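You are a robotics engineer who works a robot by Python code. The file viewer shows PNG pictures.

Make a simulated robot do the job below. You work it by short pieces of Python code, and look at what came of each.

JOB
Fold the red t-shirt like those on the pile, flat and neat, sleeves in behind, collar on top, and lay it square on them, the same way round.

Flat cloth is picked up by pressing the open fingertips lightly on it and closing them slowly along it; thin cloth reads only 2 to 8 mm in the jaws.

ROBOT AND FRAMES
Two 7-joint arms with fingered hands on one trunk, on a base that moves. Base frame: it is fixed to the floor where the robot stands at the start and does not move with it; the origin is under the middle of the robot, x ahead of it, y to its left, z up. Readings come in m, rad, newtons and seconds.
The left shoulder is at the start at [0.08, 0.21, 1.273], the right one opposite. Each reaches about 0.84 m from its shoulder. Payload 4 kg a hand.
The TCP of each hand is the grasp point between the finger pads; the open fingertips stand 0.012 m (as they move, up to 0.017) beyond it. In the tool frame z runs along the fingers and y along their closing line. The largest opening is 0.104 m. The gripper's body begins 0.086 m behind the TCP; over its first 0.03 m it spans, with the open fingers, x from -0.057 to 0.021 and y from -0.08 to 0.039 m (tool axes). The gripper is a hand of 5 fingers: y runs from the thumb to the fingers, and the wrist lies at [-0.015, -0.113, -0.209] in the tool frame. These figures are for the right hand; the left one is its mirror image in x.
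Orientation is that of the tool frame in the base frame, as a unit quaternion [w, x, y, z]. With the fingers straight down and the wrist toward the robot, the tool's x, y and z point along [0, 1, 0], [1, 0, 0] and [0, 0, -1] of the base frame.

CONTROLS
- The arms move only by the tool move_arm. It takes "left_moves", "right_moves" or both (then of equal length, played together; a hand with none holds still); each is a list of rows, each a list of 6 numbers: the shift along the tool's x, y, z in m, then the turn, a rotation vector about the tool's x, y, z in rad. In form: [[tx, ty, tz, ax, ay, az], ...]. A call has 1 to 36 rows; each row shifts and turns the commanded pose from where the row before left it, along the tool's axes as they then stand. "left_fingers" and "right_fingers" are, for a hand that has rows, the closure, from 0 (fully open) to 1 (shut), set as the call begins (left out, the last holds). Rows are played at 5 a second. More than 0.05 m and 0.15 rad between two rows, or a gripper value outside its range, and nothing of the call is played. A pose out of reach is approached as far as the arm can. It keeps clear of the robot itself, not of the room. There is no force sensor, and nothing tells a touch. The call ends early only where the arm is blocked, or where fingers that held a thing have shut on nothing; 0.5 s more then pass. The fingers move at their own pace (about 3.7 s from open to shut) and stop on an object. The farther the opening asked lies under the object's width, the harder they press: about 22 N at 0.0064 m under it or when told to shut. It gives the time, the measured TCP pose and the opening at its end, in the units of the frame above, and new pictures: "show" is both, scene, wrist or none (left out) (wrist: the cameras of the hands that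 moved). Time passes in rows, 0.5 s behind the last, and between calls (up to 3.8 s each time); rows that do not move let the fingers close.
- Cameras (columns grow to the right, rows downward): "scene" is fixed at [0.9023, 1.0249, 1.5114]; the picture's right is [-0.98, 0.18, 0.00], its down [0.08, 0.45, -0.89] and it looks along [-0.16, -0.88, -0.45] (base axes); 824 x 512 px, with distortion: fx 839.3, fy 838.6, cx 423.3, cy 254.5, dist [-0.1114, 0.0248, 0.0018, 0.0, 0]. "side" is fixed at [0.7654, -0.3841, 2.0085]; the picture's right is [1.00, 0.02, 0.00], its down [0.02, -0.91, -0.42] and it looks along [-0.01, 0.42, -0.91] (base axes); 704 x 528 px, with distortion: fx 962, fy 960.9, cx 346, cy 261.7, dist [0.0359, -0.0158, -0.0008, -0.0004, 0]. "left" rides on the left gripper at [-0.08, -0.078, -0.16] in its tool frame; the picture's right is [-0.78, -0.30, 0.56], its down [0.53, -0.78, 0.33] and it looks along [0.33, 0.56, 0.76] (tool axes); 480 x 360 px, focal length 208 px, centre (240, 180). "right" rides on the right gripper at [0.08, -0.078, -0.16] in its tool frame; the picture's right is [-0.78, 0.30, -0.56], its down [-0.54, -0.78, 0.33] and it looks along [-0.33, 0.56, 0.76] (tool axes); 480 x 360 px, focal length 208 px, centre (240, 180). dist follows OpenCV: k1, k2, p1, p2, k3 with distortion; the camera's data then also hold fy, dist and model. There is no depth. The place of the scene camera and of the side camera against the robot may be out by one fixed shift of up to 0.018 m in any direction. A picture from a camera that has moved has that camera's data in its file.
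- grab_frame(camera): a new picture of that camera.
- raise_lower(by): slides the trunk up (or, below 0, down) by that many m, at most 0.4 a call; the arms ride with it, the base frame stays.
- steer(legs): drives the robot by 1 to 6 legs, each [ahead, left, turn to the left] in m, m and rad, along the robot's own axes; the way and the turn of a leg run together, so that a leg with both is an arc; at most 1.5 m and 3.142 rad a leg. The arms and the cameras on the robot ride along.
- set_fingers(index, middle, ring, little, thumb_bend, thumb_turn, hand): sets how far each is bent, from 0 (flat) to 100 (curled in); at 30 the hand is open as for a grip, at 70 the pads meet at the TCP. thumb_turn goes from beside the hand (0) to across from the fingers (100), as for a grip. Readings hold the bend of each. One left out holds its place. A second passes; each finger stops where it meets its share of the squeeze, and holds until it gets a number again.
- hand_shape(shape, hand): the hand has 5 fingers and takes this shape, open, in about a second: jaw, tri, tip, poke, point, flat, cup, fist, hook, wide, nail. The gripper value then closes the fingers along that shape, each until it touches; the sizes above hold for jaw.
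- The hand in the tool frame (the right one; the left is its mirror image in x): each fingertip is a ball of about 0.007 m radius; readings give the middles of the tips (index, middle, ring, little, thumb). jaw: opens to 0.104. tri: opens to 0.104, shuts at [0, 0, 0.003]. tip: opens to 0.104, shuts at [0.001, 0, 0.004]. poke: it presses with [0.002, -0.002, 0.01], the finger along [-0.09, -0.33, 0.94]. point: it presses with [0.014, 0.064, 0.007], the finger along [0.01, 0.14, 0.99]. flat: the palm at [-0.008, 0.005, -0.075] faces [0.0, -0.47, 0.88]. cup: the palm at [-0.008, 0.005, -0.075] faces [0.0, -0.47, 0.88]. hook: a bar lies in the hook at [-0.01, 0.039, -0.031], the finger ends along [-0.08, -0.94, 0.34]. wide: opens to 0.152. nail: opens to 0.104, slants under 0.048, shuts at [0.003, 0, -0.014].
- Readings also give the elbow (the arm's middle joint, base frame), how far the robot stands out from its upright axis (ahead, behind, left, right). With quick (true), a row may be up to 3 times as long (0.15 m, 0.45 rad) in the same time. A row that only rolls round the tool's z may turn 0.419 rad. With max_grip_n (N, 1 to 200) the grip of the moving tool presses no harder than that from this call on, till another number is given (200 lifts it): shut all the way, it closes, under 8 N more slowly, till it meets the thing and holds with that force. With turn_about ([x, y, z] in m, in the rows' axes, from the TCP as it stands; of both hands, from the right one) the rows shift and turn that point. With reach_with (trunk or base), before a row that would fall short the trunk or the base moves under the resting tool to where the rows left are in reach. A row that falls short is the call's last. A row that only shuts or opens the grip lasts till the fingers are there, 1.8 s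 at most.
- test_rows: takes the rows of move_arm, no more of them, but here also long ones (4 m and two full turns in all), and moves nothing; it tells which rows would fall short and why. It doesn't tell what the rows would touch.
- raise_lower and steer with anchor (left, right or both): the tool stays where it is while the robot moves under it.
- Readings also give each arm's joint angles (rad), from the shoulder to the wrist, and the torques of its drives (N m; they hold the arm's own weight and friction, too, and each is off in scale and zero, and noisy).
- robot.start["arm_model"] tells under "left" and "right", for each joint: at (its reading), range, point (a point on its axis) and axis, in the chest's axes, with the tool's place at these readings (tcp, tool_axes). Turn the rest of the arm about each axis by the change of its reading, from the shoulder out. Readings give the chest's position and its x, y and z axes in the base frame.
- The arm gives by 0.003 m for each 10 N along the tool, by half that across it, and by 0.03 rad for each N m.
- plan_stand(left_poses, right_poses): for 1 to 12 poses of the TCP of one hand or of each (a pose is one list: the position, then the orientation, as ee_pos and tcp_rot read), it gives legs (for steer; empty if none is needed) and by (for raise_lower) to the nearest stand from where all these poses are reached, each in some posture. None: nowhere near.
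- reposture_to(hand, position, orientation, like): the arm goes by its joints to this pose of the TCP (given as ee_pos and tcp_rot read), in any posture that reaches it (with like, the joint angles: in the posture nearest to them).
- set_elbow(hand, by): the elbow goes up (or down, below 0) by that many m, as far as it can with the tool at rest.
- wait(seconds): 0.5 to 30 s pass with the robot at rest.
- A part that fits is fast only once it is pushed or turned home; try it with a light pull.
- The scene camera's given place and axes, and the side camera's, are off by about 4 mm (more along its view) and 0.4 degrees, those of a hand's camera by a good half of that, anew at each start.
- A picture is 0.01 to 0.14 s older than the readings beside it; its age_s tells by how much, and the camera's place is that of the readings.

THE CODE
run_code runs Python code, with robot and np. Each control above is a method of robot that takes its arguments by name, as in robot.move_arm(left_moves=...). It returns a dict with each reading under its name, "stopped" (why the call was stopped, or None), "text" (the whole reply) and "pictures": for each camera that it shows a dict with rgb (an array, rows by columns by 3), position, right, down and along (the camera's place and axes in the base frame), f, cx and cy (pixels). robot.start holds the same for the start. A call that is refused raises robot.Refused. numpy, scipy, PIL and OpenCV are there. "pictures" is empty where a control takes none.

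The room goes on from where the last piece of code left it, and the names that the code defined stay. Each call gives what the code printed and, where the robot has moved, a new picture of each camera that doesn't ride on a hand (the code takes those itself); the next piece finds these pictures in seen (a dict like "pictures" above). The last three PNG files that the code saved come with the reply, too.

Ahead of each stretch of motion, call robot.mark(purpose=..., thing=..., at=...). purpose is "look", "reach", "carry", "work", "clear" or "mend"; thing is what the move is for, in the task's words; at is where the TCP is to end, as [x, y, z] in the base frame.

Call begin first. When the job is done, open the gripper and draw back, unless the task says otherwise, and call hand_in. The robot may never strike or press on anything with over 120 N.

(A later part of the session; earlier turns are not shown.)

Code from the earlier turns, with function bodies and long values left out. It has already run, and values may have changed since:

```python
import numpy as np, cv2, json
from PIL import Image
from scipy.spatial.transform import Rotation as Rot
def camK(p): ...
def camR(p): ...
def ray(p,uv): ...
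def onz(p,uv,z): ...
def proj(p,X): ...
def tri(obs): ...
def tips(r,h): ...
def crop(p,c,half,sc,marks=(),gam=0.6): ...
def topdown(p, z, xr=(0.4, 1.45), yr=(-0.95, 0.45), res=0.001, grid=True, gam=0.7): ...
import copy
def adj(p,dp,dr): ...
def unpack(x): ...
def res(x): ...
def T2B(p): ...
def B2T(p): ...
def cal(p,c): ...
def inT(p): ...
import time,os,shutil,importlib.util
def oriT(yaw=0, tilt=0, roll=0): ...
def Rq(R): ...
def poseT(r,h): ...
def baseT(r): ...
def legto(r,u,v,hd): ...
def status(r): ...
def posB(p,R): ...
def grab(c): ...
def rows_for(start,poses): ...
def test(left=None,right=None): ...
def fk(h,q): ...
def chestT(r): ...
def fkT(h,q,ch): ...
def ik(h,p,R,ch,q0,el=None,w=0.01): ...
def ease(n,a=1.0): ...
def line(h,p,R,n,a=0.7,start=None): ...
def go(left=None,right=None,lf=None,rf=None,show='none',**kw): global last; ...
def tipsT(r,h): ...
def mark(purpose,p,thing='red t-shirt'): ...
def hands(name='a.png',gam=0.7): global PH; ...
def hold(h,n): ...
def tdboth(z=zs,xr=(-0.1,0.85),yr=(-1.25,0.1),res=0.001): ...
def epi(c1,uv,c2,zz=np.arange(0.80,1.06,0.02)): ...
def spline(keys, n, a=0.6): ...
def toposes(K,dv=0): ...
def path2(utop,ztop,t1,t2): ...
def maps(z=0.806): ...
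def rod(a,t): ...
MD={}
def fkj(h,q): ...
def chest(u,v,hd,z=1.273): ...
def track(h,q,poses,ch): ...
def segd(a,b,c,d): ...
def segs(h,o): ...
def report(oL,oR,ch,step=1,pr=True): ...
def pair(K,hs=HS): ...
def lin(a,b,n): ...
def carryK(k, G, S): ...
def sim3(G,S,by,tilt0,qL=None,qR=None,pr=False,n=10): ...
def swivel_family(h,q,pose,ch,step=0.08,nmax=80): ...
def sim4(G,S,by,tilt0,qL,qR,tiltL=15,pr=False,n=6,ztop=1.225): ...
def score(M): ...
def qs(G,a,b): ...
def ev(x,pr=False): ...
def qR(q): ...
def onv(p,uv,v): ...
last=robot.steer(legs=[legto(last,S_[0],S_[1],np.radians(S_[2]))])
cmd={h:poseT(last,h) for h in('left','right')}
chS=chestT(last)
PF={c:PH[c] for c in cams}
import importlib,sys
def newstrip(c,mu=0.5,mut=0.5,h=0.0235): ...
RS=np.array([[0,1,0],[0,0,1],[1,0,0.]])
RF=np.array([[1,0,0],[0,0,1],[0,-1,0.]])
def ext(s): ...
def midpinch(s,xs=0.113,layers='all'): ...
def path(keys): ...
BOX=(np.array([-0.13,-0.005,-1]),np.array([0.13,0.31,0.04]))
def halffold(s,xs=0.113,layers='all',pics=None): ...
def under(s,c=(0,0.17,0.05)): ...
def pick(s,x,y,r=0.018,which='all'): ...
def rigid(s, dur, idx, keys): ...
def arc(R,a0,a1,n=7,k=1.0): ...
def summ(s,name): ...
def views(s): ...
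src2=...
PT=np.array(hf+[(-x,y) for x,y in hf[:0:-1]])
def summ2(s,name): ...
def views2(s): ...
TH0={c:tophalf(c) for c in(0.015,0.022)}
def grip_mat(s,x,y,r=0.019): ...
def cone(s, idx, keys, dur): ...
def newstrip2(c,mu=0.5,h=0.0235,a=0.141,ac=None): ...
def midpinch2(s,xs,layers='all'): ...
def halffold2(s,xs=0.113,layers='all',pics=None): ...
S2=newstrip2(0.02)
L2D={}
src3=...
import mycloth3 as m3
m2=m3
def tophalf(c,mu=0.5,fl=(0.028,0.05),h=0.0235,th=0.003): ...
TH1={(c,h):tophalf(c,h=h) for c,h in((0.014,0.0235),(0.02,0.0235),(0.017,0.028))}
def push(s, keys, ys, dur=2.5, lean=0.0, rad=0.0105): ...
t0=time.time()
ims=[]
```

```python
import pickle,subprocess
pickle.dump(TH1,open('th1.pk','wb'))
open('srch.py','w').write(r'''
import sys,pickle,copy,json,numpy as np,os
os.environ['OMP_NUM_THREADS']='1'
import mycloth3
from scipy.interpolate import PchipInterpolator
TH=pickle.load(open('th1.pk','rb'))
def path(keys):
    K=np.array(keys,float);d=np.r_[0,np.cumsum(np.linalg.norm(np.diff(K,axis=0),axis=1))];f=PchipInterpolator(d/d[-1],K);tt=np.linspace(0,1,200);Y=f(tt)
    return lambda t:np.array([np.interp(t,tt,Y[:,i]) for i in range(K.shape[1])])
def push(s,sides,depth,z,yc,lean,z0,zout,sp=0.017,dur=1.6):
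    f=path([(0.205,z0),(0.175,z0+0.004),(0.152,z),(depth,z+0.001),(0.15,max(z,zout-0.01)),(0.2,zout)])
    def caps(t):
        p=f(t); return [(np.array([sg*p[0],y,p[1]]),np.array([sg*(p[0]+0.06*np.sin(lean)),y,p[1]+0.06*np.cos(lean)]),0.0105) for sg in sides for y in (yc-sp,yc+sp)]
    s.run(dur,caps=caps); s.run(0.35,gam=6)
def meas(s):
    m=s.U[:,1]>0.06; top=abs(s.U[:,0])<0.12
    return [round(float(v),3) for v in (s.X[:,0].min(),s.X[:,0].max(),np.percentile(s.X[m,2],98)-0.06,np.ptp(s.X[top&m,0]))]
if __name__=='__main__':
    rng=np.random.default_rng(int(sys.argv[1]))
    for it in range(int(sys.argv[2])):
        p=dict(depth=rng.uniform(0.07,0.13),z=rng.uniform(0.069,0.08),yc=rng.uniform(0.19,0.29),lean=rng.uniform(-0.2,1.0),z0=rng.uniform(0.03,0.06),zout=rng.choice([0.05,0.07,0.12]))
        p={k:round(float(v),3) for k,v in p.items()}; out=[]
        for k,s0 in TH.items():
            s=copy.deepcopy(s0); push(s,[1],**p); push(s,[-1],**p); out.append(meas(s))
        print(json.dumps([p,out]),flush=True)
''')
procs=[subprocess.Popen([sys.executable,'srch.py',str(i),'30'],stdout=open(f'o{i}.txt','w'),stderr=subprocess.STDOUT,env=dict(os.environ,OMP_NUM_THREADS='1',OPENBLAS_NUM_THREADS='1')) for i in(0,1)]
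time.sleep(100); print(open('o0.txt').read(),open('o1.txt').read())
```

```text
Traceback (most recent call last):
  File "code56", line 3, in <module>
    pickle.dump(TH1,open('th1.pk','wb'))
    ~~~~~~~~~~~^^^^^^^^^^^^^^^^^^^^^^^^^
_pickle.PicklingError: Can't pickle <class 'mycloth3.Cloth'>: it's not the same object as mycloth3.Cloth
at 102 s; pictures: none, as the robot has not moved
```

```python
import subprocess
SCRIPT=r'''
import sys,copy,json,numpy as np,os
import mycloth3 as m3
from scipy.interpolate import PchipInterpolator
hf=m3.half[:-1]+[(0.25,0.0)]; PT=np.array(hf+[(-x,y) for x,y in hf[:0:-1]])
def tophalf(c,mu=0.5,fl=(0.028,0.05),h=0.0235,th=0.003):
    s=m3.Cloth(c=c,mu=mu,mut=mu,h=h,poly=PT,th=th); U=s.U; base=0.06
    s.box=(np.array([-0.137,-0.05,-1]),np.array([0.137,0.335,base-0.01]))
    s.X[:,2]=base+0.017
    for sg,f,rr in((-1,fl[0],0.0074),(1,fl[1],0.005)):
        t=np.array([sg*f/0.32,1]);t/=np.linalg.norm(t);nrm=np.array([sg*t[1],-sg*t[0]]);p0=np.array([sg*(0.141-rr),0]);d=(U-p0)@nrm;m=d>0
        a=np.minimum(d[m]/rr,np.pi);dd=rr*np.sin(a)-np.maximum(0,d[m]-np.pi*rr)
        s.X[m,:2]=U[m]+(dd-d[m])[:,None]*nrm; s.X[m,2]-=rr*(1-np.cos(a))
    s.run(0.15,gam=600); s.run(0.2,gam=60)
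    s.pin=np.where((U[:,1]<0.003)&(abs(U[:,0])<0.175))[0]; s.run(0.6,gam=8); return s
def models(): return {(c,h):tophalf(c,h=h) for c,h in((0.014,0.0235),(0.02,0.0235),(0.017,0.028))}
def path(keys):
    K=np.array(keys,float);d=np.r_[0,np.cumsum(np.linalg.norm(np.diff(K,axis=0),axis=1))];f=PchipInterpolator(d/d[-1],K);tt=np.linspace(0,1,200);Y=f(tt)
    return lambda t:np.array([np.interp(t,tt,Y[:,i]) for i in range(K.shape[1])])
def push(s,sides,depth,z,yc,lean,z0,zout,sp=0.017,dur=1.6):
    f=path([(0.205,z0),(0.175,z0+0.004),(0.152,z),(depth,z+0.001),(0.15,max(z,zout-0.01)),(0.2,zout)])
    def caps(t):
        p=f(t); return [(np.array([sg*p[0],y,p[1]]),np.array([sg*(p[0]+0.06*np.sin(lean)),y,p[1]+0.06*np.cos(lean)]),0.0105) for sg in sides for y in (yc-sp,yc+sp)]
    s.run(dur,caps=caps); s.run(0.35,gam=6)
def meas(s):
    m=s.U[:,1]>0.06; top=abs(s.U[:,0])<0.12
    return [round(float(v),3) for v in (s.X[:,0].min(),s.X[:,0].max(),np.percentile(s.X[m,2],98)-0.06,np.ptp(s.X[top&m,0]))]
if __name__=='__main__':
    TH=models(); rng=np.random.default_rng(int(sys.argv[1]))
    for it in range(int(sys.argv[2])):
        p=dict(depth=rng.uniform(0.07,0.13),z=rng.uniform(0.069,0.08),yc=rng.uniform(0.19,0.29),lean=rng.uniform(-0.2,1.0),z0=rng.uniform(0.03,0.06),zout=rng.choice([0.05,0.07,0.12]))
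        p={k:round(float(v),3) for k,v in p.items()}; out=[]
        for k,s0 in TH.items():
            s=copy.deepcopy(s0); push(s,[1],**p); push(s,[-1],**p); out.append(meas(s))
        print(json.dumps([p,out]),flush=True)
'''
open('srch.py','w').write(SCRIPT)
procs=[subprocess.Popen([sys.executable,'srch.py',str(i),'30'],stdout=open(f'o{i}.txt','w'),stderr=subprocess.STDOUT,env=dict(os.environ,OMP_NUM_THREADS='1',OPENBLAS_NUM_THREADS='1')) for i in(0,1)]
time.sleep(100); print(open('o0.txt').read(),open('o1.txt').read())
```

```text
[{"depth": 0.108, "z": 0.072, "yc": 0.194, "lean": -0.18, "z0": 0.054, "zout": 0.07}, [[-0.144, 0.173, 0.029, 0.235], [-0.164, 0.179, 0.018, 0.237], [-0.166, 0.189, 0.025, 0.225]]]
[{"depth": 0.106, "z": 0.077, "yc": 0.244, "lean": 0.922, "z0": 0.054, "zout": 0.12}, [[-0.163, 0.166, 0.026, 0.228], [-0.166, 0.172, 0.018, 0.236], [-0.171, 0.178, 0.022, 0.224]]]
[{"depth": 0.07, "z": 0.078, "yc": 0.193, "lean": 0.676, "z0": 0.035, "zout": 0.05}, [[-0.154, 0.15, 0.038, 0.23], [-0.151, 0.137, 0.041, 0.233], [-0.144, 0.185, 0.038, 0.222]]]
[{"depth": 0.102, "z": 0.072, "yc": 0.232, "lean": -0.166, "z0": 0.034, "zout": 0.12}, [[-0.162, 0.175, 0.025, 0.238], [-0.164, 0.175, 0.018, 0.236], [-0.153, 0.134, 0.033, 0.209]]]
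[{"depth": 0.11, "z": 0.076, "yc": 0.252, "lean": 0.26, "z0": 0.06, "zout": 0.12}, [[-0.149, 0.176, 0.024, 0.236], [-0.145, 0.176, 0.025, 0.235], [-0.151, 0.177, 0.028, 0.224]]]
 [{"depth": 0.101, "z": 0.079, "yc": 0.204, "lean": 0.938, "z0": 0.039, "zout": 0.12}, [[-0.162, 0.17, 0.024, 0.238], [-0.163, 0.177, 0.018, 0.236], [-0.176, 0.145, 0.028, 0.216]]]
[{"depth": 0.12, "z": 0.074, "yc": 0.245, "lean": -0.167, "z0": 0.053, "zout": 0.07}, [[-0.15, 0.174, 0.025, 0.235], [-0.165, 0.173, 0.021, 0.236], [-0.143, 0.179, 0.032, 0.224]]]
[{"depth": 0.102, "z": 0.073, "yc": 0.269, "lean": 0.164, "z0": 0.044, "zout": 0.12}, [[-0.163, 0.163, 0.024, 0.236], [-0.164, 0.176, 0.018, 0.236], [-0.164, 0.177, 0.026, 0.224]]]
[{"depth": 0.094, "z": 0.071, "yc": 0.216, "lean": 0.7, "z0": 0.038, "zout": 0.05}, [[-0.162, 0.164, 0.026, 0.239], [-0.172, 0.17, 0.015, 0.236], [-0.141, 0.191, 0.032, 0.227]]]
[{"depth": 0.099, "z": 0.08, "yc": 0.286, "lean": 0.67, "z0": 0.046, "zout": 0.12}, [[-0.164, 0.177, 0.018, 0.236], [-0.165, 0.176, 0.017, 0.236], [-0.161, 0.16, 0.03, 0.219]]]
at 102 s; pictures: none, as the robot has not moved
```

```python
time.sleep(280)
def rank():
    R=[json.loads(l) for i in(0,1) for l in open(f'o{i}.txt') if l.startswith('[')]
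    R.sort(key=lambda r:np.mean([o[1]-o[0] for o in r[1]]))
    for p,o in R[:14]: print(p,[round(a[1]-a[0],3) for a in o],[a[2] for a in o])
    X=np.array([[1]+list(p.values()) for p,o in R]);y=np.array([np.mean([a[1]-a[0] for a in o]) for p,o in R]); print(len(R),list(R[0][0]),(np.linalg.lstsq(X,y,rcond=None)[0][1:]*X[:,1:].std(0)*1000).round(1))
rank()
```

```text
{'depth': 0.07, 'z': 0.078, 'yc': 0.193, 'lean': 0.676, 'z0': 0.035, 'zout': 0.05} [0.304, 0.288, 0.329] [0.038, 0.041, 0.038]
{'depth': 0.093, 'z': 0.074, 'yc': 0.256, 'lean': 0.347, 'z0': 0.048, 'zout': 0.05} [0.308, 0.311, 0.313] [0.038, 0.036, 0.031]
{'depth': 0.07, 'z': 0.076, 'yc': 0.262, 'lean': 0.803, 'z0': 0.038, 'zout': 0.05} [0.315, 0.336, 0.284] [0.04, 0.02, 0.031]
{'depth': 0.091, 'z': 0.075, 'yc': 0.222, 'lean': 0.513, 'z0': 0.04, 'zout': 0.12} [0.297, 0.336, 0.304] [0.039, 0.019, 0.035]
{'depth': 0.093, 'z': 0.079, 'yc': 0.213, 'lean': 0.548, 'z0': 0.033, 'zout': 0.07} [0.307, 0.324, 0.316] [0.045, 0.026, 0.03]
{'depth': 0.107, 'z': 0.069, 'yc': 0.262, 'lean': -0.181, 'z0': 0.053, 'zout': 0.05} [0.326, 0.326, 0.311] [0.025, 0.024, 0.029]
{'depth': 0.102, 'z': 0.072, 'yc': 0.232, 'lean': -0.166, 'z0': 0.034, 'zout': 0.12} [0.337, 0.339, 0.287] [0.025, 0.018, 0.033]
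{'depth': 0.079, 'z': 0.074, 'yc': 0.27, 'lean': 0.077, 'z0': 0.032, 'zout': 0.07} [0.329, 0.298, 0.337] [0.024, 0.033, 0.025]
{'depth': 0.093, 'z': 0.072, 'yc': 0.259, 'lean': 0.014, 'z0': 0.042, 'zout': 0.07} [0.348, 0.341, 0.279] [0.018, 0.018, 0.036]
{'depth': 0.11, 'z': 0.076, 'yc': 0.252, 'lean': 0.26, 'z0': 0.06, 'zout': 0.12} [0.325, 0.321, 0.328] [0.024, 0.025, 0.028]
{'depth': 0.117, 'z': 0.076, 'yc': 0.282, 'lean': -0.152, 'z0': 0.046, 'zout': 0.12} [0.325, 0.337, 0.317] [0.027, 0.018, 0.029]
{'depth': 0.126, 'z': 0.07, 'yc': 0.274, 'lean': -0.12, 'z0': 0.04, 'zout': 0.07} [0.295, 0.339, 0.346] [0.034, 0.018, 0.023]
{'depth': 0.083, 'z': 0.076, 'yc': 0.271, 'lean': 0.956, 'z0': 0.035, 'zout': 0.05} [0.331, 0.32, 0.33] [0.022, 0.029, 0.028]
{'depth': 0.12, 'z': 0.074, 'yc': 0.245, 'lean': -0.167, 'z0': 0.053, 'zout': 0.07} [0.324, 0.338, 0.322] [0.025, 0.021, 0.032]
44 ['depth', 'z', 'yc', 'lean', 'z0', 'zout'] [2.3 0.3 1.2 2.5 2.4 0.6]
at 102 s; pictures: none, as the robot has not moved
```

```python
for p in procs: p.kill()
for n,uv,v in[('collar edge top',(500,808),-0.785),('collar edge mid',(500,835),-0.765),('collar edge bottom',(500,858),-0.772),('hem edge',(500,868),-0.785),('hem bottom',(500,880),-0.787),('corner',(320,912),-0.762),('u.36 top',(800,720),-0.795),('u.36 bot',(800,775),-0.78)]:
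    print(n,onv(PF['scene'],(35+uv[0]/5-.5,70+uv[1]/5-.5),v))
print('R corner',tri([(PF['left'],(368,50)),(PF['right'],(240.5,145)),(PF['scene'],(35+235/5,70+560/5))]))
print('R corner hands',tri([(PF['left'],(368,50)),(PF['right'],(240.5,145))]))
print('sun',tri([(PF['left'],(320.3,134.3)),(PF['right'],(159.5,132)),(PF['scene'],(35+630/5-.5,70+643/5-.5))]))
print('wall/table joint',onz(PF['right'],[(264,128),(250,170),(235,235),(205,330)],0.80).round(3),onz(PF['left'],[(352,19.5),(470,76)],0.80).round(3))
Image.fromarray(np.hstack([crop(PF['right'],(230,200),110,4),crop(PF['left'],(380,120),110,4)])).save('a.png')
# reach of the right hand, palm toward the pile
def oriP(yaw,tilt,lean): return Rot.from_euler('y',-lean,degrees=True).as_matrix()@oriT(yaw,tilt)
MID=np.array([-0.0117,0.0597,0.0036])
def tippose(tip,R,loc=MID): return (np.array(tip)-R@loc,R)
for cz in(1.27,1.30,1.22):
  for yaw,tilt,lean in((-75,-25,15),(-65,-25,20),(-80,-25,20)):
    ch=(chS[0]*[1,1,0]+[0,0,cz],chS[1]); R=oriP(yaw,tilt,lean)
    st=(cmd['right'][0]-[0,0,1.44-cz],cmd['right'][1]); g=tippose([0.485,-1.135,0.92],R)
    ps=line('right',*g,10,0,start=st)+[tippose(t,R) for t in([0.485,-1.135,0.845],[0.485,-1.08,0.868],[0.485,-1.02,0.869])]
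    o=track('right',last['right_joint angles'],ps,ch); rg=MD['right'][5]
    print(cz,yaw,tilt,lean,'lim',round(min(min((a[0]-rg[:,0]).min(),(rg[:,1]-a[0]).min()) for a in o),2),'err',round(max(a[2] for a in o),4),'elbow',o[-3][1][3].round(2),'wrist',o[-3][1][5].round(3),o[-3][1][6].round(3),o[-3][0].round(2))
```

```text
collar edge top [ 0.48  -0.785  0.881]
collar edge mid [ 0.483 -0.765  0.88 ]
collar edge bottom [ 0.484 -0.772  0.868]
hem edge [ 0.484 -0.785  0.858]
hem bottom [ 0.484 -0.787  0.853]
corner [ 0.548 -0.762  0.865]
u.36 top [ 0.37  -0.795  0.891]
u.36 bot [ 0.375 -0.78   0.876]
R corner (array([ 0.54719833, -1.11595056,  0.86387546]), [array([-1.7,  0. ]), array([1.3, 0.3]), array([1.6, 1.3])])
R corner hands (array([ 0.50957257, -1.09972286,  0.89515633]), [array([-0.1, -0.1]), array([-0.1,  0.1])])
sun (array([ 0.41102771, -0.92758834,  0.87648867]), [array([-0.9, -0.1]), array([1.2, 0.2]), array([1.2, 0.6])])
wall/table joint [[ 0.775 -1.202  0.8  ]
 [ 0.548 -1.198  0.8  ]
 [ 0.326 -1.213  0.8  ]
 [ 0.117 -1.208  0.8  ]] [[ 0.766 -1.203  0.8  ]
 [ 0.385 -1.202  0.8  ]]
1.27 -75 -25 15 lim 0.43 err 0.0001 elbow [ 0.11 -1.01  1.05] wrist [ 0.396 -1.071  1.097] [ 0.418 -1.085  1.032] [ 0.24  0.8  -0.09  0.87 -0.07 -1.32  1.14]
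1.27 -65 -25 20 lim 0.43 err 0.0001 elbow [ 0.08 -1.01  1.02] wrist [ 0.365 -1.076  1.084] [ 0.394 -1.089  1.022] [ 0.28  0.68 -0.12  1.03 -0.02 -1.24  0.95]
1.27 -80 -25 20 lim 0.43 err 0.0001 elbow [ 0.09 -1.01  1.03] wrist [ 0.38 -1.07  1.09] [ 0.406 -1.084  1.027] [ 0.24  0.73 -0.09  0.96 -0.07 -1.27  1.23]
1.3 -75 -25 15 lim 0.44 err 0.0002 elbow [ 0.1  -1.01  1.07] wrist [ 0.396 -1.071  1.097] [ 0.418 -1.085  1.032] [ 0.24  0.79 -0.1   0.8  -0.07 -1.23  1.15]
1.3 -65 -25 20 lim 0.43 err 0.0001 elbow [ 0.07 -1.01  1.05] wrist [ 0.365 -1.076  1.084] [ 0.394 -1.089  1.022] [ 0.28  0.67 -0.12  0.95 -0.02 -1.15  0.96]
1.3 -80 -25 20 lim 0.44 err 0.0001 elbow [ 0.09 -1.01  1.06] wrist [ 0.38 -1.07  1.09] [ 0.406 -1.084  1.027] [ 0.24  0.72 -0.1   0.89 -0.07 -1.18  1.24]
1.22 -75 -25 15 lim 0.34 err 0.0002 elbow [ 0.12 -1.01  1.01] wrist [ 0.396 -1.071  1.097] [ 0.418 -1.085  1.032] [ 0.23  0.84 -0.08  0.97 -0.07 -1.46  1.11]
1.22 -65 -25 20 lim 0.42 err 0.0001 elbow [ 0.09 -1.01  0.98] wrist [ 0.365 -1.076  1.084] [ 0.394 -1.089  1.022] [ 0.28  0.73 -0.1   1.12 -0.02 -1.38  0.94]
1.22 -80 -25 20 lim 0.39 err 0.0003 elbow [ 0.1  -1.01  0.99] wrist [ 0.38 -1.07  1.09] [ 0.406 -1.084  1.026] [ 0.24  0.78 -0.07  1.06 -0.07 -1.42  1.21]
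at 102 s; pictures: a.png
```

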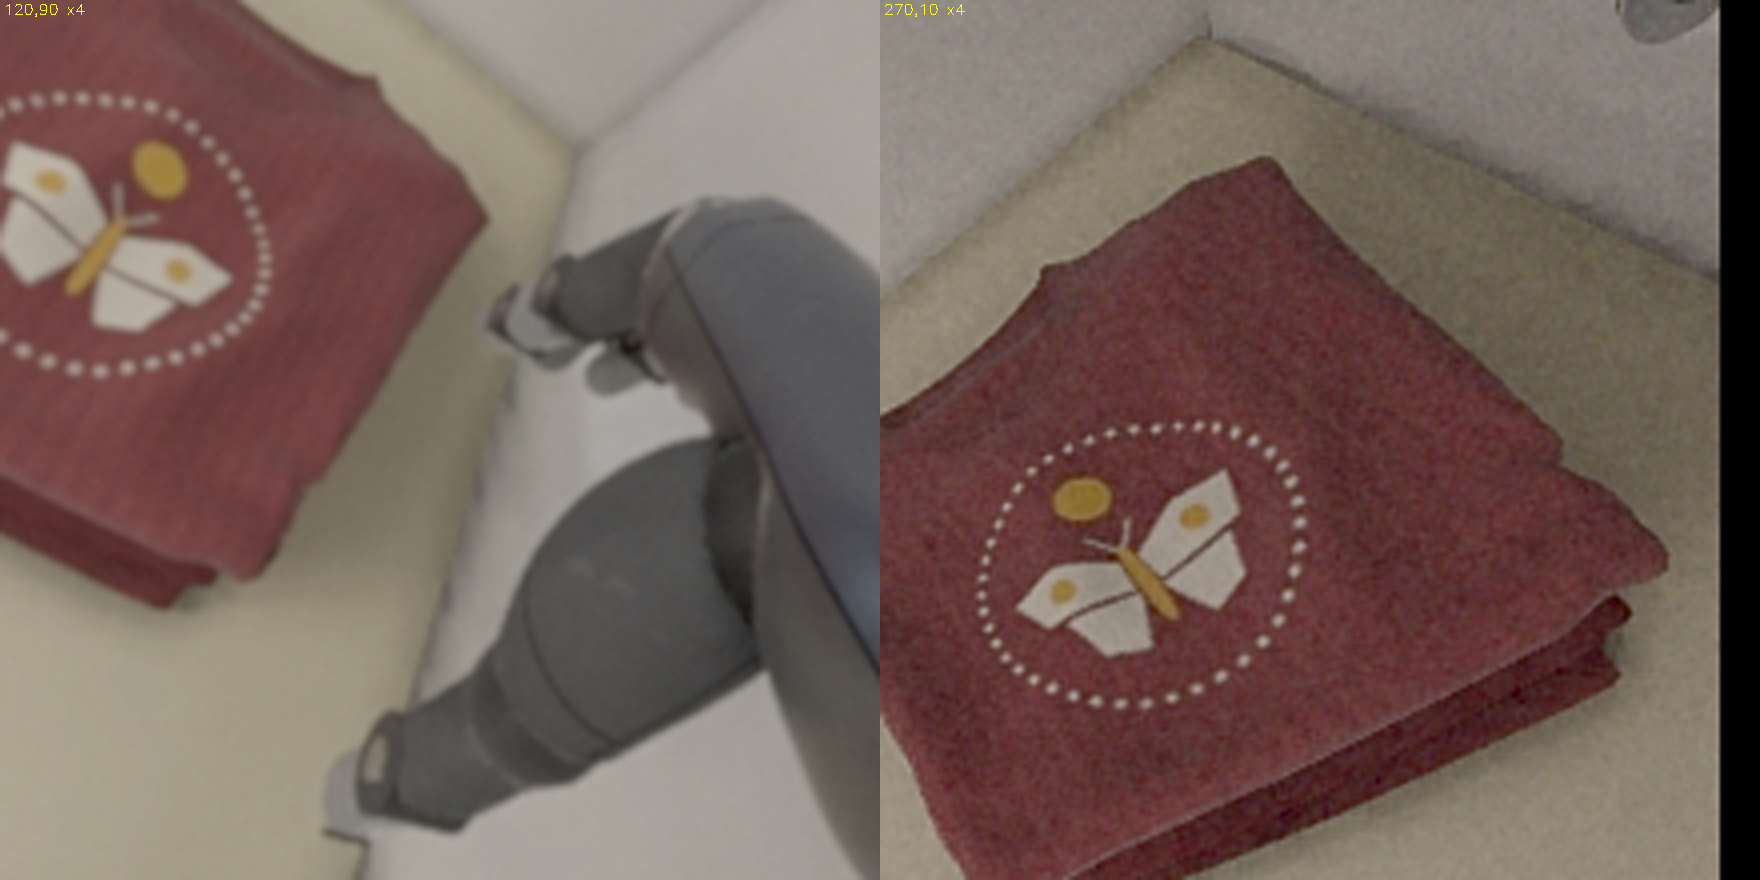

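```python
import inspect
hands()
print(status(last))
```

```text
t 101.9 stopped None base [-0.158 -0.742 -0.048] chest z 1.4402
  left [ 0.1991 -0.8115  1.1008] z [ 0.071 -0.    -0.997] y [ 0.997 -0.002  0.071] gap 0.0978 elbow [ 0.206 -0.529  1.319] q [-0.005, 1.138, -1.81, 1.859, 0.424, -1.772, 1.944]
  right [ 0.1993 -1.0421  1.1004] z [ 0.068 -0.003 -0.998] y [ 0.998 -0.006  0.068] gap 0.0966 elbow [-0.145 -0.912  1.148] q [0.595, -0.168, -0.063, 2.211, 0.358, -1.424, -0.518]
None
at 104 s; pictures: a.png
```

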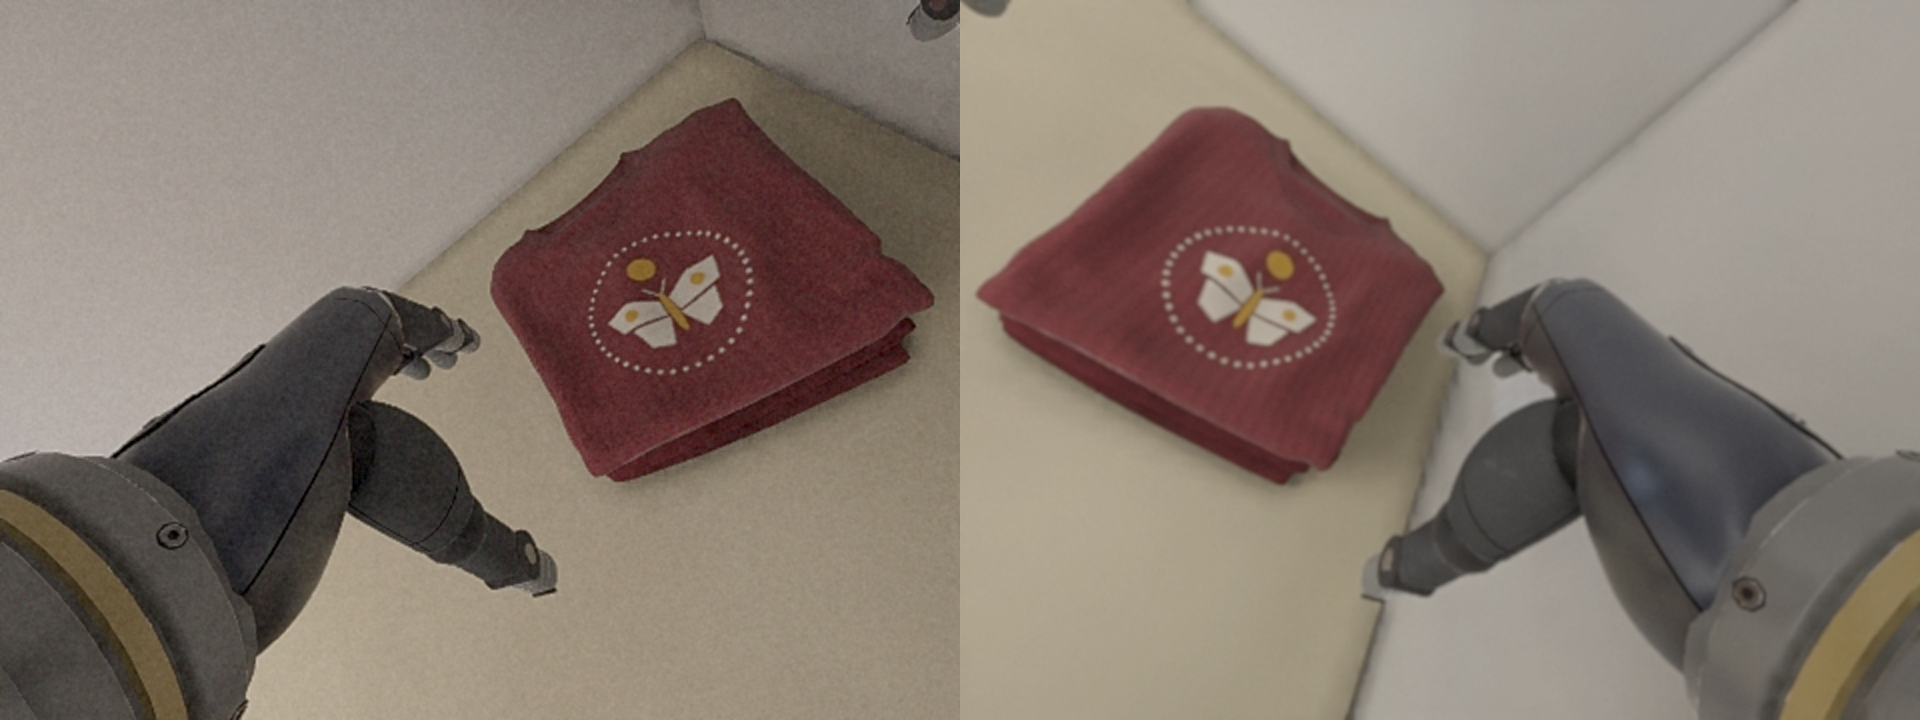

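```python
a=[topdown(PH[c],0.872,(0.15,0.7),(-1.15,-0.7),0.0007) for c in('left','right')]
Image.fromarray(np.hstack(a)).save('b.png')
Image.fromarray(crop(PH['scene'],(165,200),130,5)).save('c.png')
Image.fromarray(PH['side']['rgb']).save('d.png')
print(MID)
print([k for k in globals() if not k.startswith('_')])
```

```text
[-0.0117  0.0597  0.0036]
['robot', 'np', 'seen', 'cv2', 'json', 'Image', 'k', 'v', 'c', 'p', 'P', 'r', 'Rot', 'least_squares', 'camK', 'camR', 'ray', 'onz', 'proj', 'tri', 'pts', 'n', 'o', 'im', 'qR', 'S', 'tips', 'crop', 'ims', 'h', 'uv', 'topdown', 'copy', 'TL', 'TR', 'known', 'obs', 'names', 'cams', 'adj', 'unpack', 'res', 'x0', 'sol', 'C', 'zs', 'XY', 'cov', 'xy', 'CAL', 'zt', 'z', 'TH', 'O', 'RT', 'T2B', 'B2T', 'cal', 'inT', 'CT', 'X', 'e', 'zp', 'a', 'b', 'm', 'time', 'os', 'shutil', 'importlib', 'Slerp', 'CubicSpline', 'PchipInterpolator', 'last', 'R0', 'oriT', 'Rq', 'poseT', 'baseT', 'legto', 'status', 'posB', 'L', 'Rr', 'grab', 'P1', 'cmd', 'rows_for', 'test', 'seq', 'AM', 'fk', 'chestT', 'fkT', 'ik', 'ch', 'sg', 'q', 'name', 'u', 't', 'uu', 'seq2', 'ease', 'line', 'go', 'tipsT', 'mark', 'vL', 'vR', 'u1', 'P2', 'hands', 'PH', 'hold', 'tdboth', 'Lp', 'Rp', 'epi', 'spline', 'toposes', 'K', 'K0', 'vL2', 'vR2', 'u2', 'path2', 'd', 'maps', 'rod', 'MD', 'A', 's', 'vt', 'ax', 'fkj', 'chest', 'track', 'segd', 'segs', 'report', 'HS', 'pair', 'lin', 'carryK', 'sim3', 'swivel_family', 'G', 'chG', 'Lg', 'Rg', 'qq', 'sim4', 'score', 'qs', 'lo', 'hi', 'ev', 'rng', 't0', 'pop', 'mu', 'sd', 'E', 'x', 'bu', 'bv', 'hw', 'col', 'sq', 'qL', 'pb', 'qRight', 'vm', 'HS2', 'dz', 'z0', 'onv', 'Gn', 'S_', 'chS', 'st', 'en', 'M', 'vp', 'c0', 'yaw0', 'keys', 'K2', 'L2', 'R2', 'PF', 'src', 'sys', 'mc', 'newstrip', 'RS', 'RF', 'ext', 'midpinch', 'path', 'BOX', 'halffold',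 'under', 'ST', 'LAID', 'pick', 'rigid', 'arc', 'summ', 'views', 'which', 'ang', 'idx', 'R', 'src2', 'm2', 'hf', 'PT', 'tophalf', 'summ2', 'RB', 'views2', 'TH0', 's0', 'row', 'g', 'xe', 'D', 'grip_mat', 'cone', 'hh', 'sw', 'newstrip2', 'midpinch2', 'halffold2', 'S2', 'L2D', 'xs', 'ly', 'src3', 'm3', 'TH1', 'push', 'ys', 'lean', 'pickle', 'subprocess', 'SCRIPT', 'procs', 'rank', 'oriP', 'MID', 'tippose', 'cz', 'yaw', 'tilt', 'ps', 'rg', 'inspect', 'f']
at 104 s; pictures: b.png, c.png, d.png
```

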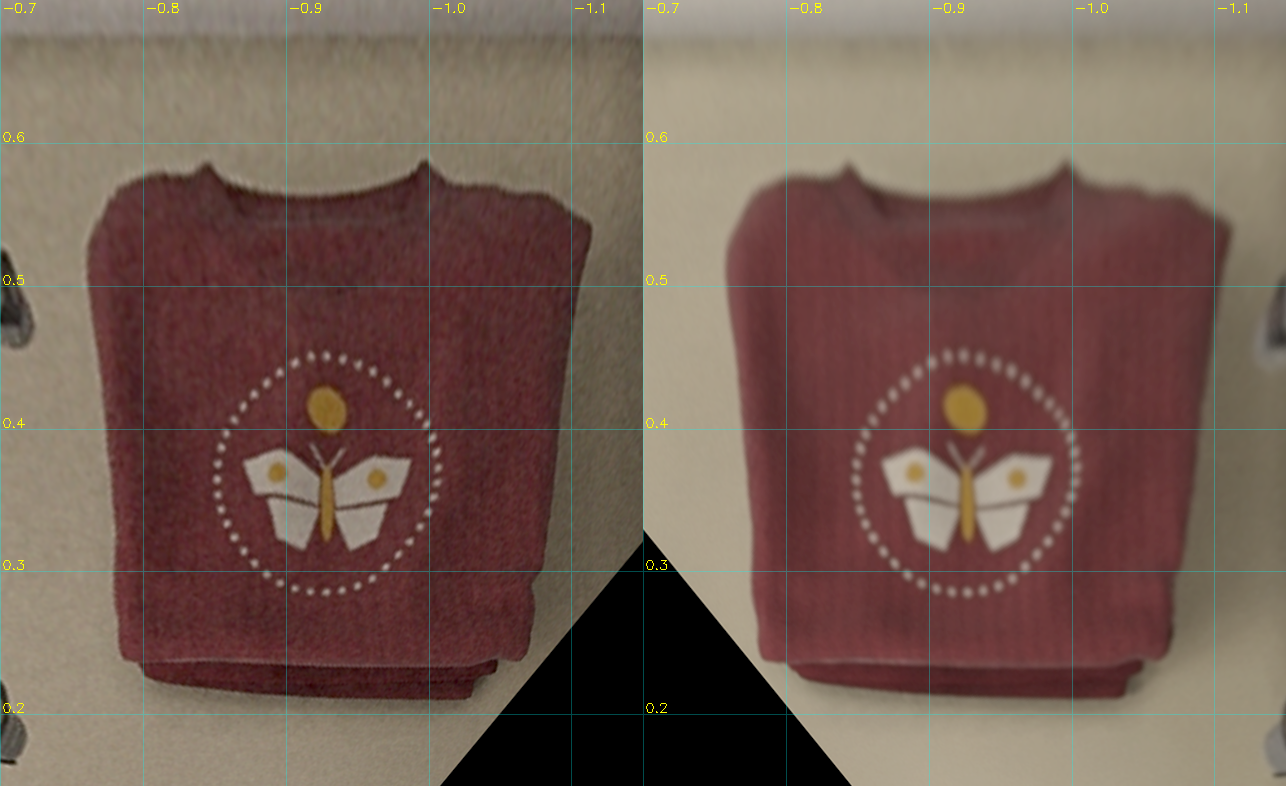

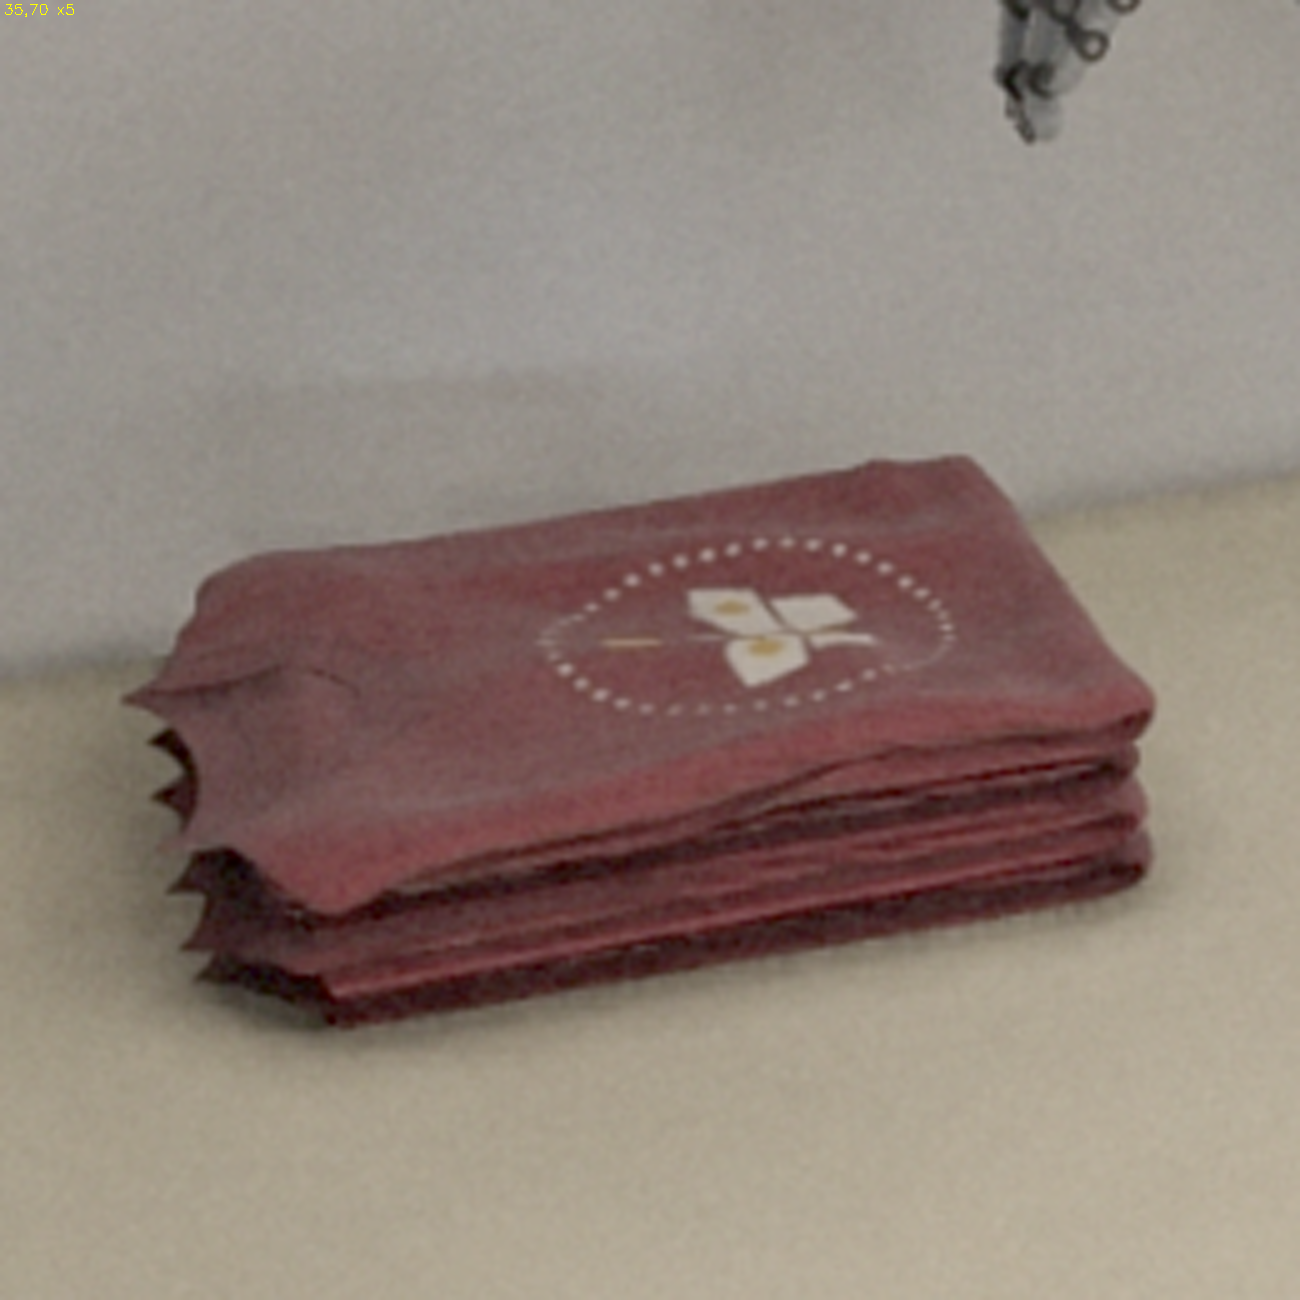

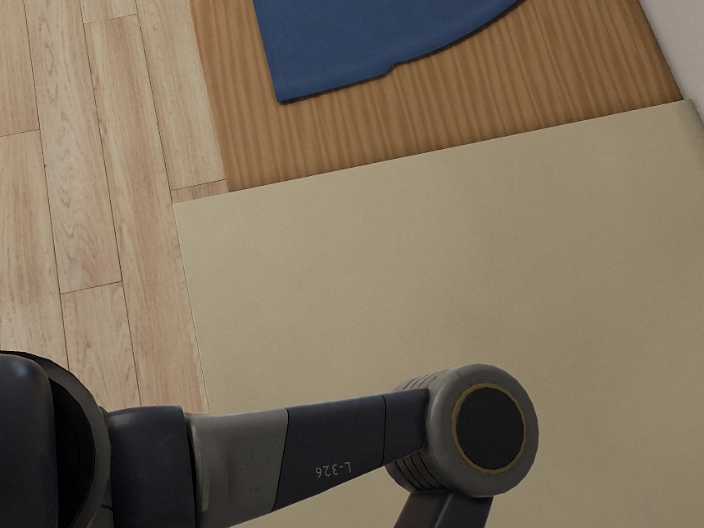

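```python
LOC=np.array([[0.006,0.059,0.003],[-0.011,0.059,0.004],[-0.028,0.06,0],[-0.043,0.057,-0.019],[0,-0.06,0.002],[-0.015,-0.113,-0.209],[0.08,-0.078,-0.16]])
for yaw,tilt,ln in((-75,-25,15),(-80,-25,20),(-80,-32,15),(-80,-30,10)):
    R=oriP(yaw,tilt,ln); p,_=tippose((0.485,-1.135,0.845),R)
    print(yaw,tilt,ln,'z axis',R[:,2].round(2)); print((p+LOC@R.T).round(3))
print(last['text'])
```

```text
-75 -25 15 z axis [ 0.13  0.41 -0.9 ]
[[ 0.501 -1.13   0.85 ]
 [ 0.485 -1.134  0.845]
 [ 0.469 -1.141  0.844]
 [ 0.452 -1.15   0.859]
 [ 0.455 -1.028  0.891]
 [ 0.396 -1.071  1.096]
 [ 0.503 -1.058  1.064]]
-80 -25 20 z axis [ 0.24  0.42 -0.88]
[[ 0.501 -1.132  0.852]
 [ 0.486 -1.134  0.845]
 [ 0.469 -1.14   0.843]
 [ 0.45  -1.147  0.855]
 [ 0.46  -1.027  0.891]
 [ 0.38  -1.07   1.09 ]
 [ 0.49  -1.064  1.067]]
-80 -32 15 z axis [ 0.13  0.52 -0.84]
[[ 0.502 -1.132  0.85 ]
 [ 0.486 -1.134  0.845]
 [ 0.469 -1.14   0.844]
 [ 0.452 -1.15   0.857]
 [ 0.462 -1.034  0.906]
 [ 0.406 -1.102  1.105]
 [ 0.512 -1.089  1.072]]
-80 -30 10 z axis [ 0.06  0.49 -0.87]
[[ 0.502 -1.132  0.849]
 [ 0.486 -1.134  0.845]
 [ 0.469 -1.14   0.845]
 [ 0.453 -1.149  0.861]
 [ 0.468 -1.032  0.904]
 [ 0.427 -1.093  1.109]
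 [ 0.531 -1.082  1.067]]
time_s: 101.9
left_ee_pos: [0.9017, -0.4695, 1.1008]
left_tcp_rot: [0.022, 0.613, 0.789, 0.028]
left_finger_gap: 0.0978
left_shape: jaw
left_bend: [31.0, 30.0, 30.0, 30.0, 34.0, 97.0]
left_fingertips: [[-0.0056, 0.0582, 0.0027], [0.0113, 0.0587, 0.0038], [0.0287, 0.0603, -0.0001], [0.0429, 0.0581, -0.0196], [0.0, -0.0589, 0.0023]]
left_joint angles: [-0.005, 1.138, -1.81, 1.859, 0.424, -1.772, 1.944]
left_joint torques: [-0.04, 6.16, 2.71, 2.04, -0.96, -0.17, 0.06]
left_elbow: [0.838, -0.194, 1.319]
right_ee_pos: [0.9592, -0.6928, 1.1004]
right_tcp_rot: [0.022, 0.615, 0.788, 0.026]
right_finger_gap: 0.0966
right_shape: jaw
right_bend: [33.0, 30.0, 30.0, 30.0, 35.0, 97.0]
right_fingertips: [[0.006, 0.0538, 0.0052], [-0.0107, 0.059, 0.0046], [-0.0281, 0.0591, 0.0004], [-0.0433, 0.057, -0.0192], [-0.0003, -0.0587, 0.0007]]
right_joint angles: [0.595, -0.168, -0.063, 2.211, 0.358, -1.424, -0.518]
right_joint torques: [-0.43, 2.52, -0.03, 5.02, 0.59, 0.8, -0.05]
right_elbow: [0.593, -0.653, 1.148]
left joints allow a turn about the tool's z of: [1.571, -1.222]
right joints allow a turn about the tool's z of: [1.571, -1.047]
trunk travel left (down, up): [-0.816, 0.024]
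robot x, y, heading: [0.5382, -0.491, 0.203]
stands out: [0.45, 0.27, 0.29, 0.35]
chest position: [0.5399, -0.4888, 1.4402]
chest axes: [[0.9793, 0.2026, -0.0018], [-0.2026, 0.9793, 0.0005], [0.0019, -0.0001, 1.0]]
at 104 s; pictures: none, as the robot has not moved
```

```python
ch0=chestT(last); print(ch0[0]); print(MD['left'][5].T, MD['right'][5].T)
qL=np.array(last['left_joint angles']); qRt=np.array(last['right_joint angles'])
for dzz in(-0.12,-0.15,-0.18):
  for yaw,tilt,ln in((-78,-28,16),):
    ch=(ch0[0]+[0,0,dzz],ch0[1])
    st={h:(poseT(last,h)[0]+[0,0,dzz],poseT(last,h)[1]) for h in('left','right')}
    R=oriP(yaw,tilt,ln)
    ps=line('right',tippose((0.485,-1.135,0.93),R)[0],R,14,start=st['right'])
    ps+=[tippose(t,R) for t in((0.485,-1.135,0.89),(0.485,-1.135,0.85),(0.485,-1.11,0.858),(0.485,-1.08,0.869),(0.485,-1.05,0.87),(0.485,-1.02,0.87))]
    oR=track('right',qRt,ps,ch); oL=track('left',qL,[st['left']]*len(ps),ch)
    print(dzz,yaw,tilt,ln); rs=report(oL,oR,ch,step=4); print('min',rs.min(0).round(3),'max',rs.max(0).round(3))
```

```text
[-0.15609343 -0.74023705  1.4402    ]
[[-1.8675  -1.15192 -2.56563  0.03491 -2.86234 -2.00713 -3.00197]
 [ 1.8675   2.16421  2.56563  2.56563  2.86234  2.00713  3.00197]] [[-1.8675  -1.15192 -2.56563  0.03491 -2.86234 -2.00713 -3.00197]
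 [ 1.8675   2.16421  2.56563  2.56563  2.86234  2.00713  3.00197]]
-0.12 -78 -28 16
0 L [-0.    1.14 -1.81  1.85  0.43 -1.76  1.94] [ 0.21 -0.53  1.2 ] R [ 0.59 -0.13 -0.08  2.18  0.32 -1.42 -0.45] [-0.14 -0.92  1.03] [ 0.25  0.39  0.23  0.18 -1.06  1.03  0.  ]
4 L [-0.    1.14 -1.81  1.85  0.43 -1.76  1.94] [ 0.21 -0.53  1.2 ] R [ 0.5   0.15 -0.18  1.92  0.13 -1.45  0.12] [-0.07 -0.97  1.02] [ 0.25  0.55  0.22  0.23 -1.06  1.02  0.  ]
8 L [-0.    1.14 -1.81  1.85  0.43 -1.76  1.94] [ 0.21 -0.53  1.2 ] R [ 0.35  0.52 -0.16  1.45  0.02 -1.49  0.73] [ 0.03 -1.01  1.05] [ 0.25  0.52  0.21  0.23 -1.08  1.05  0.  ]
12 L [-0.    1.14 -1.81  1.85  0.43 -1.76  1.94] [ 0.21 -0.53  1.2 ] R [ 0.26  0.82 -0.09  0.97 -0.02 -1.44  1.1 ] [ 0.11 -1.02  1.1 ] [ 0.25  0.57  0.2   0.23 -1.09  1.1   0.  ]
16 L [-0.    1.14 -1.81  1.85  0.43 -1.76  1.94] [ 0.21 -0.53  1.2 ] R [ 0.2   0.78 -0.09  0.78 -0.04 -1.23  1.21] [ 0.1  -1.    1.09] [ 0.25  0.75  0.19  0.23 -1.07  1.09  0.  ]
19 L [-0.    1.14 -1.81  1.85  0.43 -1.76  1.94] [ 0.21 -0.53  1.2 ] R [ 0.04  0.75 -0.12  0.89 -0.08 -1.32  1.4 ] [ 0.1  -0.97  1.09] [ 0.25  0.68  0.16  0.23 -0.98  1.09  0.  ]
min [ 0.245  0.39   0.161  0.182 -1.095  1.02   0.   ] max [ 0.245  0.748  0.228  0.226 -0.98   1.109  0.   ]
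-0.15 -78 -28 16
0 L [-0.    1.14 -1.81  1.85  0.43 -1.76  1.94] [ 0.21 -0.53  1.17] R [ 0.59 -0.12 -0.08  2.18  0.32 -1.43 -0.44] [-0.14 -0.92  1.  ] [ 0.25  0.39  0.23  0.18 -1.06  1.    0.  ]
4 L [-0.    1.14 -1.81  1.85  0.43 -1.76  1.94] [ 0.21 -0.53  1.17] R [ 0.5   0.17 -0.18  1.93  0.13 -1.49  0.12] [-0.06 -0.97  0.99] [ 0.25  0.52  0.22  0.23 -1.06  0.99  0.  ]
8 L [-0.    1.14 -1.81  1.85  0.43 -1.76  1.94] [ 0.21 -0.53  1.17] R [ 0.35  0.55 -0.15  1.48  0.02 -1.55  0.73] [ 0.04 -1.01  1.03] [ 0.25  0.46  0.21  0.23 -1.08  1.03  0.  ]
12 L [-0.    1.14 -1.81  1.85  0.43 -1.76  1.94] [ 0.21 -0.53  1.17] R [ 0.26  0.85 -0.08  1.02 -0.02 -1.51  1.1 ] [ 0.11 -1.02  1.08] [ 0.25  0.49  0.2   0.23 -1.09  1.08  0.  ]
16 L [-0.    1.14 -1.81  1.85  0.43 -1.76  1.94] [ 0.21 -0.53  1.17] R [ 0.2   0.8  -0.08  0.86 -0.04 -1.32  1.2 ] [ 0.11 -1.    1.07] [ 0.25  0.68  0.19  0.23 -1.07  1.07  0.  ]
19 L [-0.    1.14 -1.81  1.85  0.43 -1.76  1.94] [ 0.21 -0.53  1.17] R [ 0.04  0.77 -0.11  0.96 -0.08 -1.41  1.39] [ 0.1  -0.97  1.06] [ 0.25  0.6   0.16  0.23 -0.98  1.06  0.  ]
min [ 0.245  0.388  0.162  0.182 -1.095  0.99   0.   ] max [ 0.245  0.727  0.228  0.226 -0.98   1.086  0.   ]
-0.18 -78 -28 16
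0 L [-0.    1.14 -1.81  1.85  0.43 -1.76  1.94] [ 0.21 -0.53  1.14] R [ 0.59 -0.12 -0.08  2.18  0.32 -1.43 -0.44] [-0.14 -0.92  0.97] [ 0.25  0.39  0.23  0.18 -1.06  0.97  0.  ]
4 L [-0.    1.14 -1.81  1.85  0.43 -1.76  1.94] [ 0.21 -0.53  1.14] R [ 0.49  0.2  -0.18  1.95  0.13 -1.52  0.13] [-0.06 -0.98  0.96] [ 0.25  0.48  0.22  0.23 -1.06  0.96  0.  ]
8 L [-0.    1.14 -1.81  1.85  0.43 -1.76  1.94] [ 0.21 -0.53  1.14] R [ 0.34  0.59 -0.14  1.5   0.02 -1.61  0.73] [ 0.05 -1.01  1.  ] [ 0.25  0.4   0.21  0.23 -1.08  1.    0.  ]
12 L [-0.    1.14 -1.81  1.85  0.43 -1.76  1.94] [ 0.21 -0.53  1.14] R [ 0.25  0.89 -0.07  1.05 -0.02 -1.59  1.09] [ 0.12 -1.02  1.06] [ 0.25  0.42  0.2   0.23 -1.09  1.06  0.  ]
16 L [-0.    1.14 -1.81  1.85  0.43 -1.76  1.94] [ 0.21 -0.53  1.14] R [ 0.2   0.82 -0.07  0.92 -0.04 -1.41  1.19] [ 0.11 -1.    1.04] [ 0.25  0.6   0.19  0.23 -1.07  1.04  0.  ]
19 L [-0.    1.14 -1.81  1.85  0.43 -1.76  1.94] [ 0.21 -0.53  1.14] R [ 0.04  0.79 -0.1   1.01 -0.08 -1.49  1.38] [ 0.11 -0.97  1.04] [ 0.25  0.51  0.16  0.23 -0.98  1.04  0.  ]
min [ 0.245  0.386  0.163  0.183 -1.095  0.96   0.   ] max [ 0.245  0.64   0.228  0.226 -0.98   1.065  0.   ]
at 104 s; pictures: none, as the robot has not moved
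```

```python
PA=PH
mark('mend',(0.199,-1.042,0.97))
last=robot.raise_lower(by=-0.13); status(last)
cmd={h:poseT(last,h) for h in('left','right')}
hands(); PB=PH
```

```text
t 106.5 stopped None base [-0.158 -0.742 -0.048] chest z 1.3107
  left [ 0.1987 -0.8115  0.9709] z [ 0.071 -0.    -0.997] y [ 0.997 -0.002  0.071] gap 0.0978 elbow [ 0.207 -0.529  1.192] q [-0.009, 1.147, -1.817, 1.859, 0.433, -1.766, 1.955]
  right [ 0.1991 -1.0416  0.9711] z [ 0.068 -0.003 -0.998] y [ 0.998 -0.006  0.068] gap 0.0966 elbow [-0.145 -0.912  1.018] q [0.602, -0.168, -0.07, 2.211, 0.356, -1.424, -0.518]
at 107 s; pictures: scene, side, a.png
```

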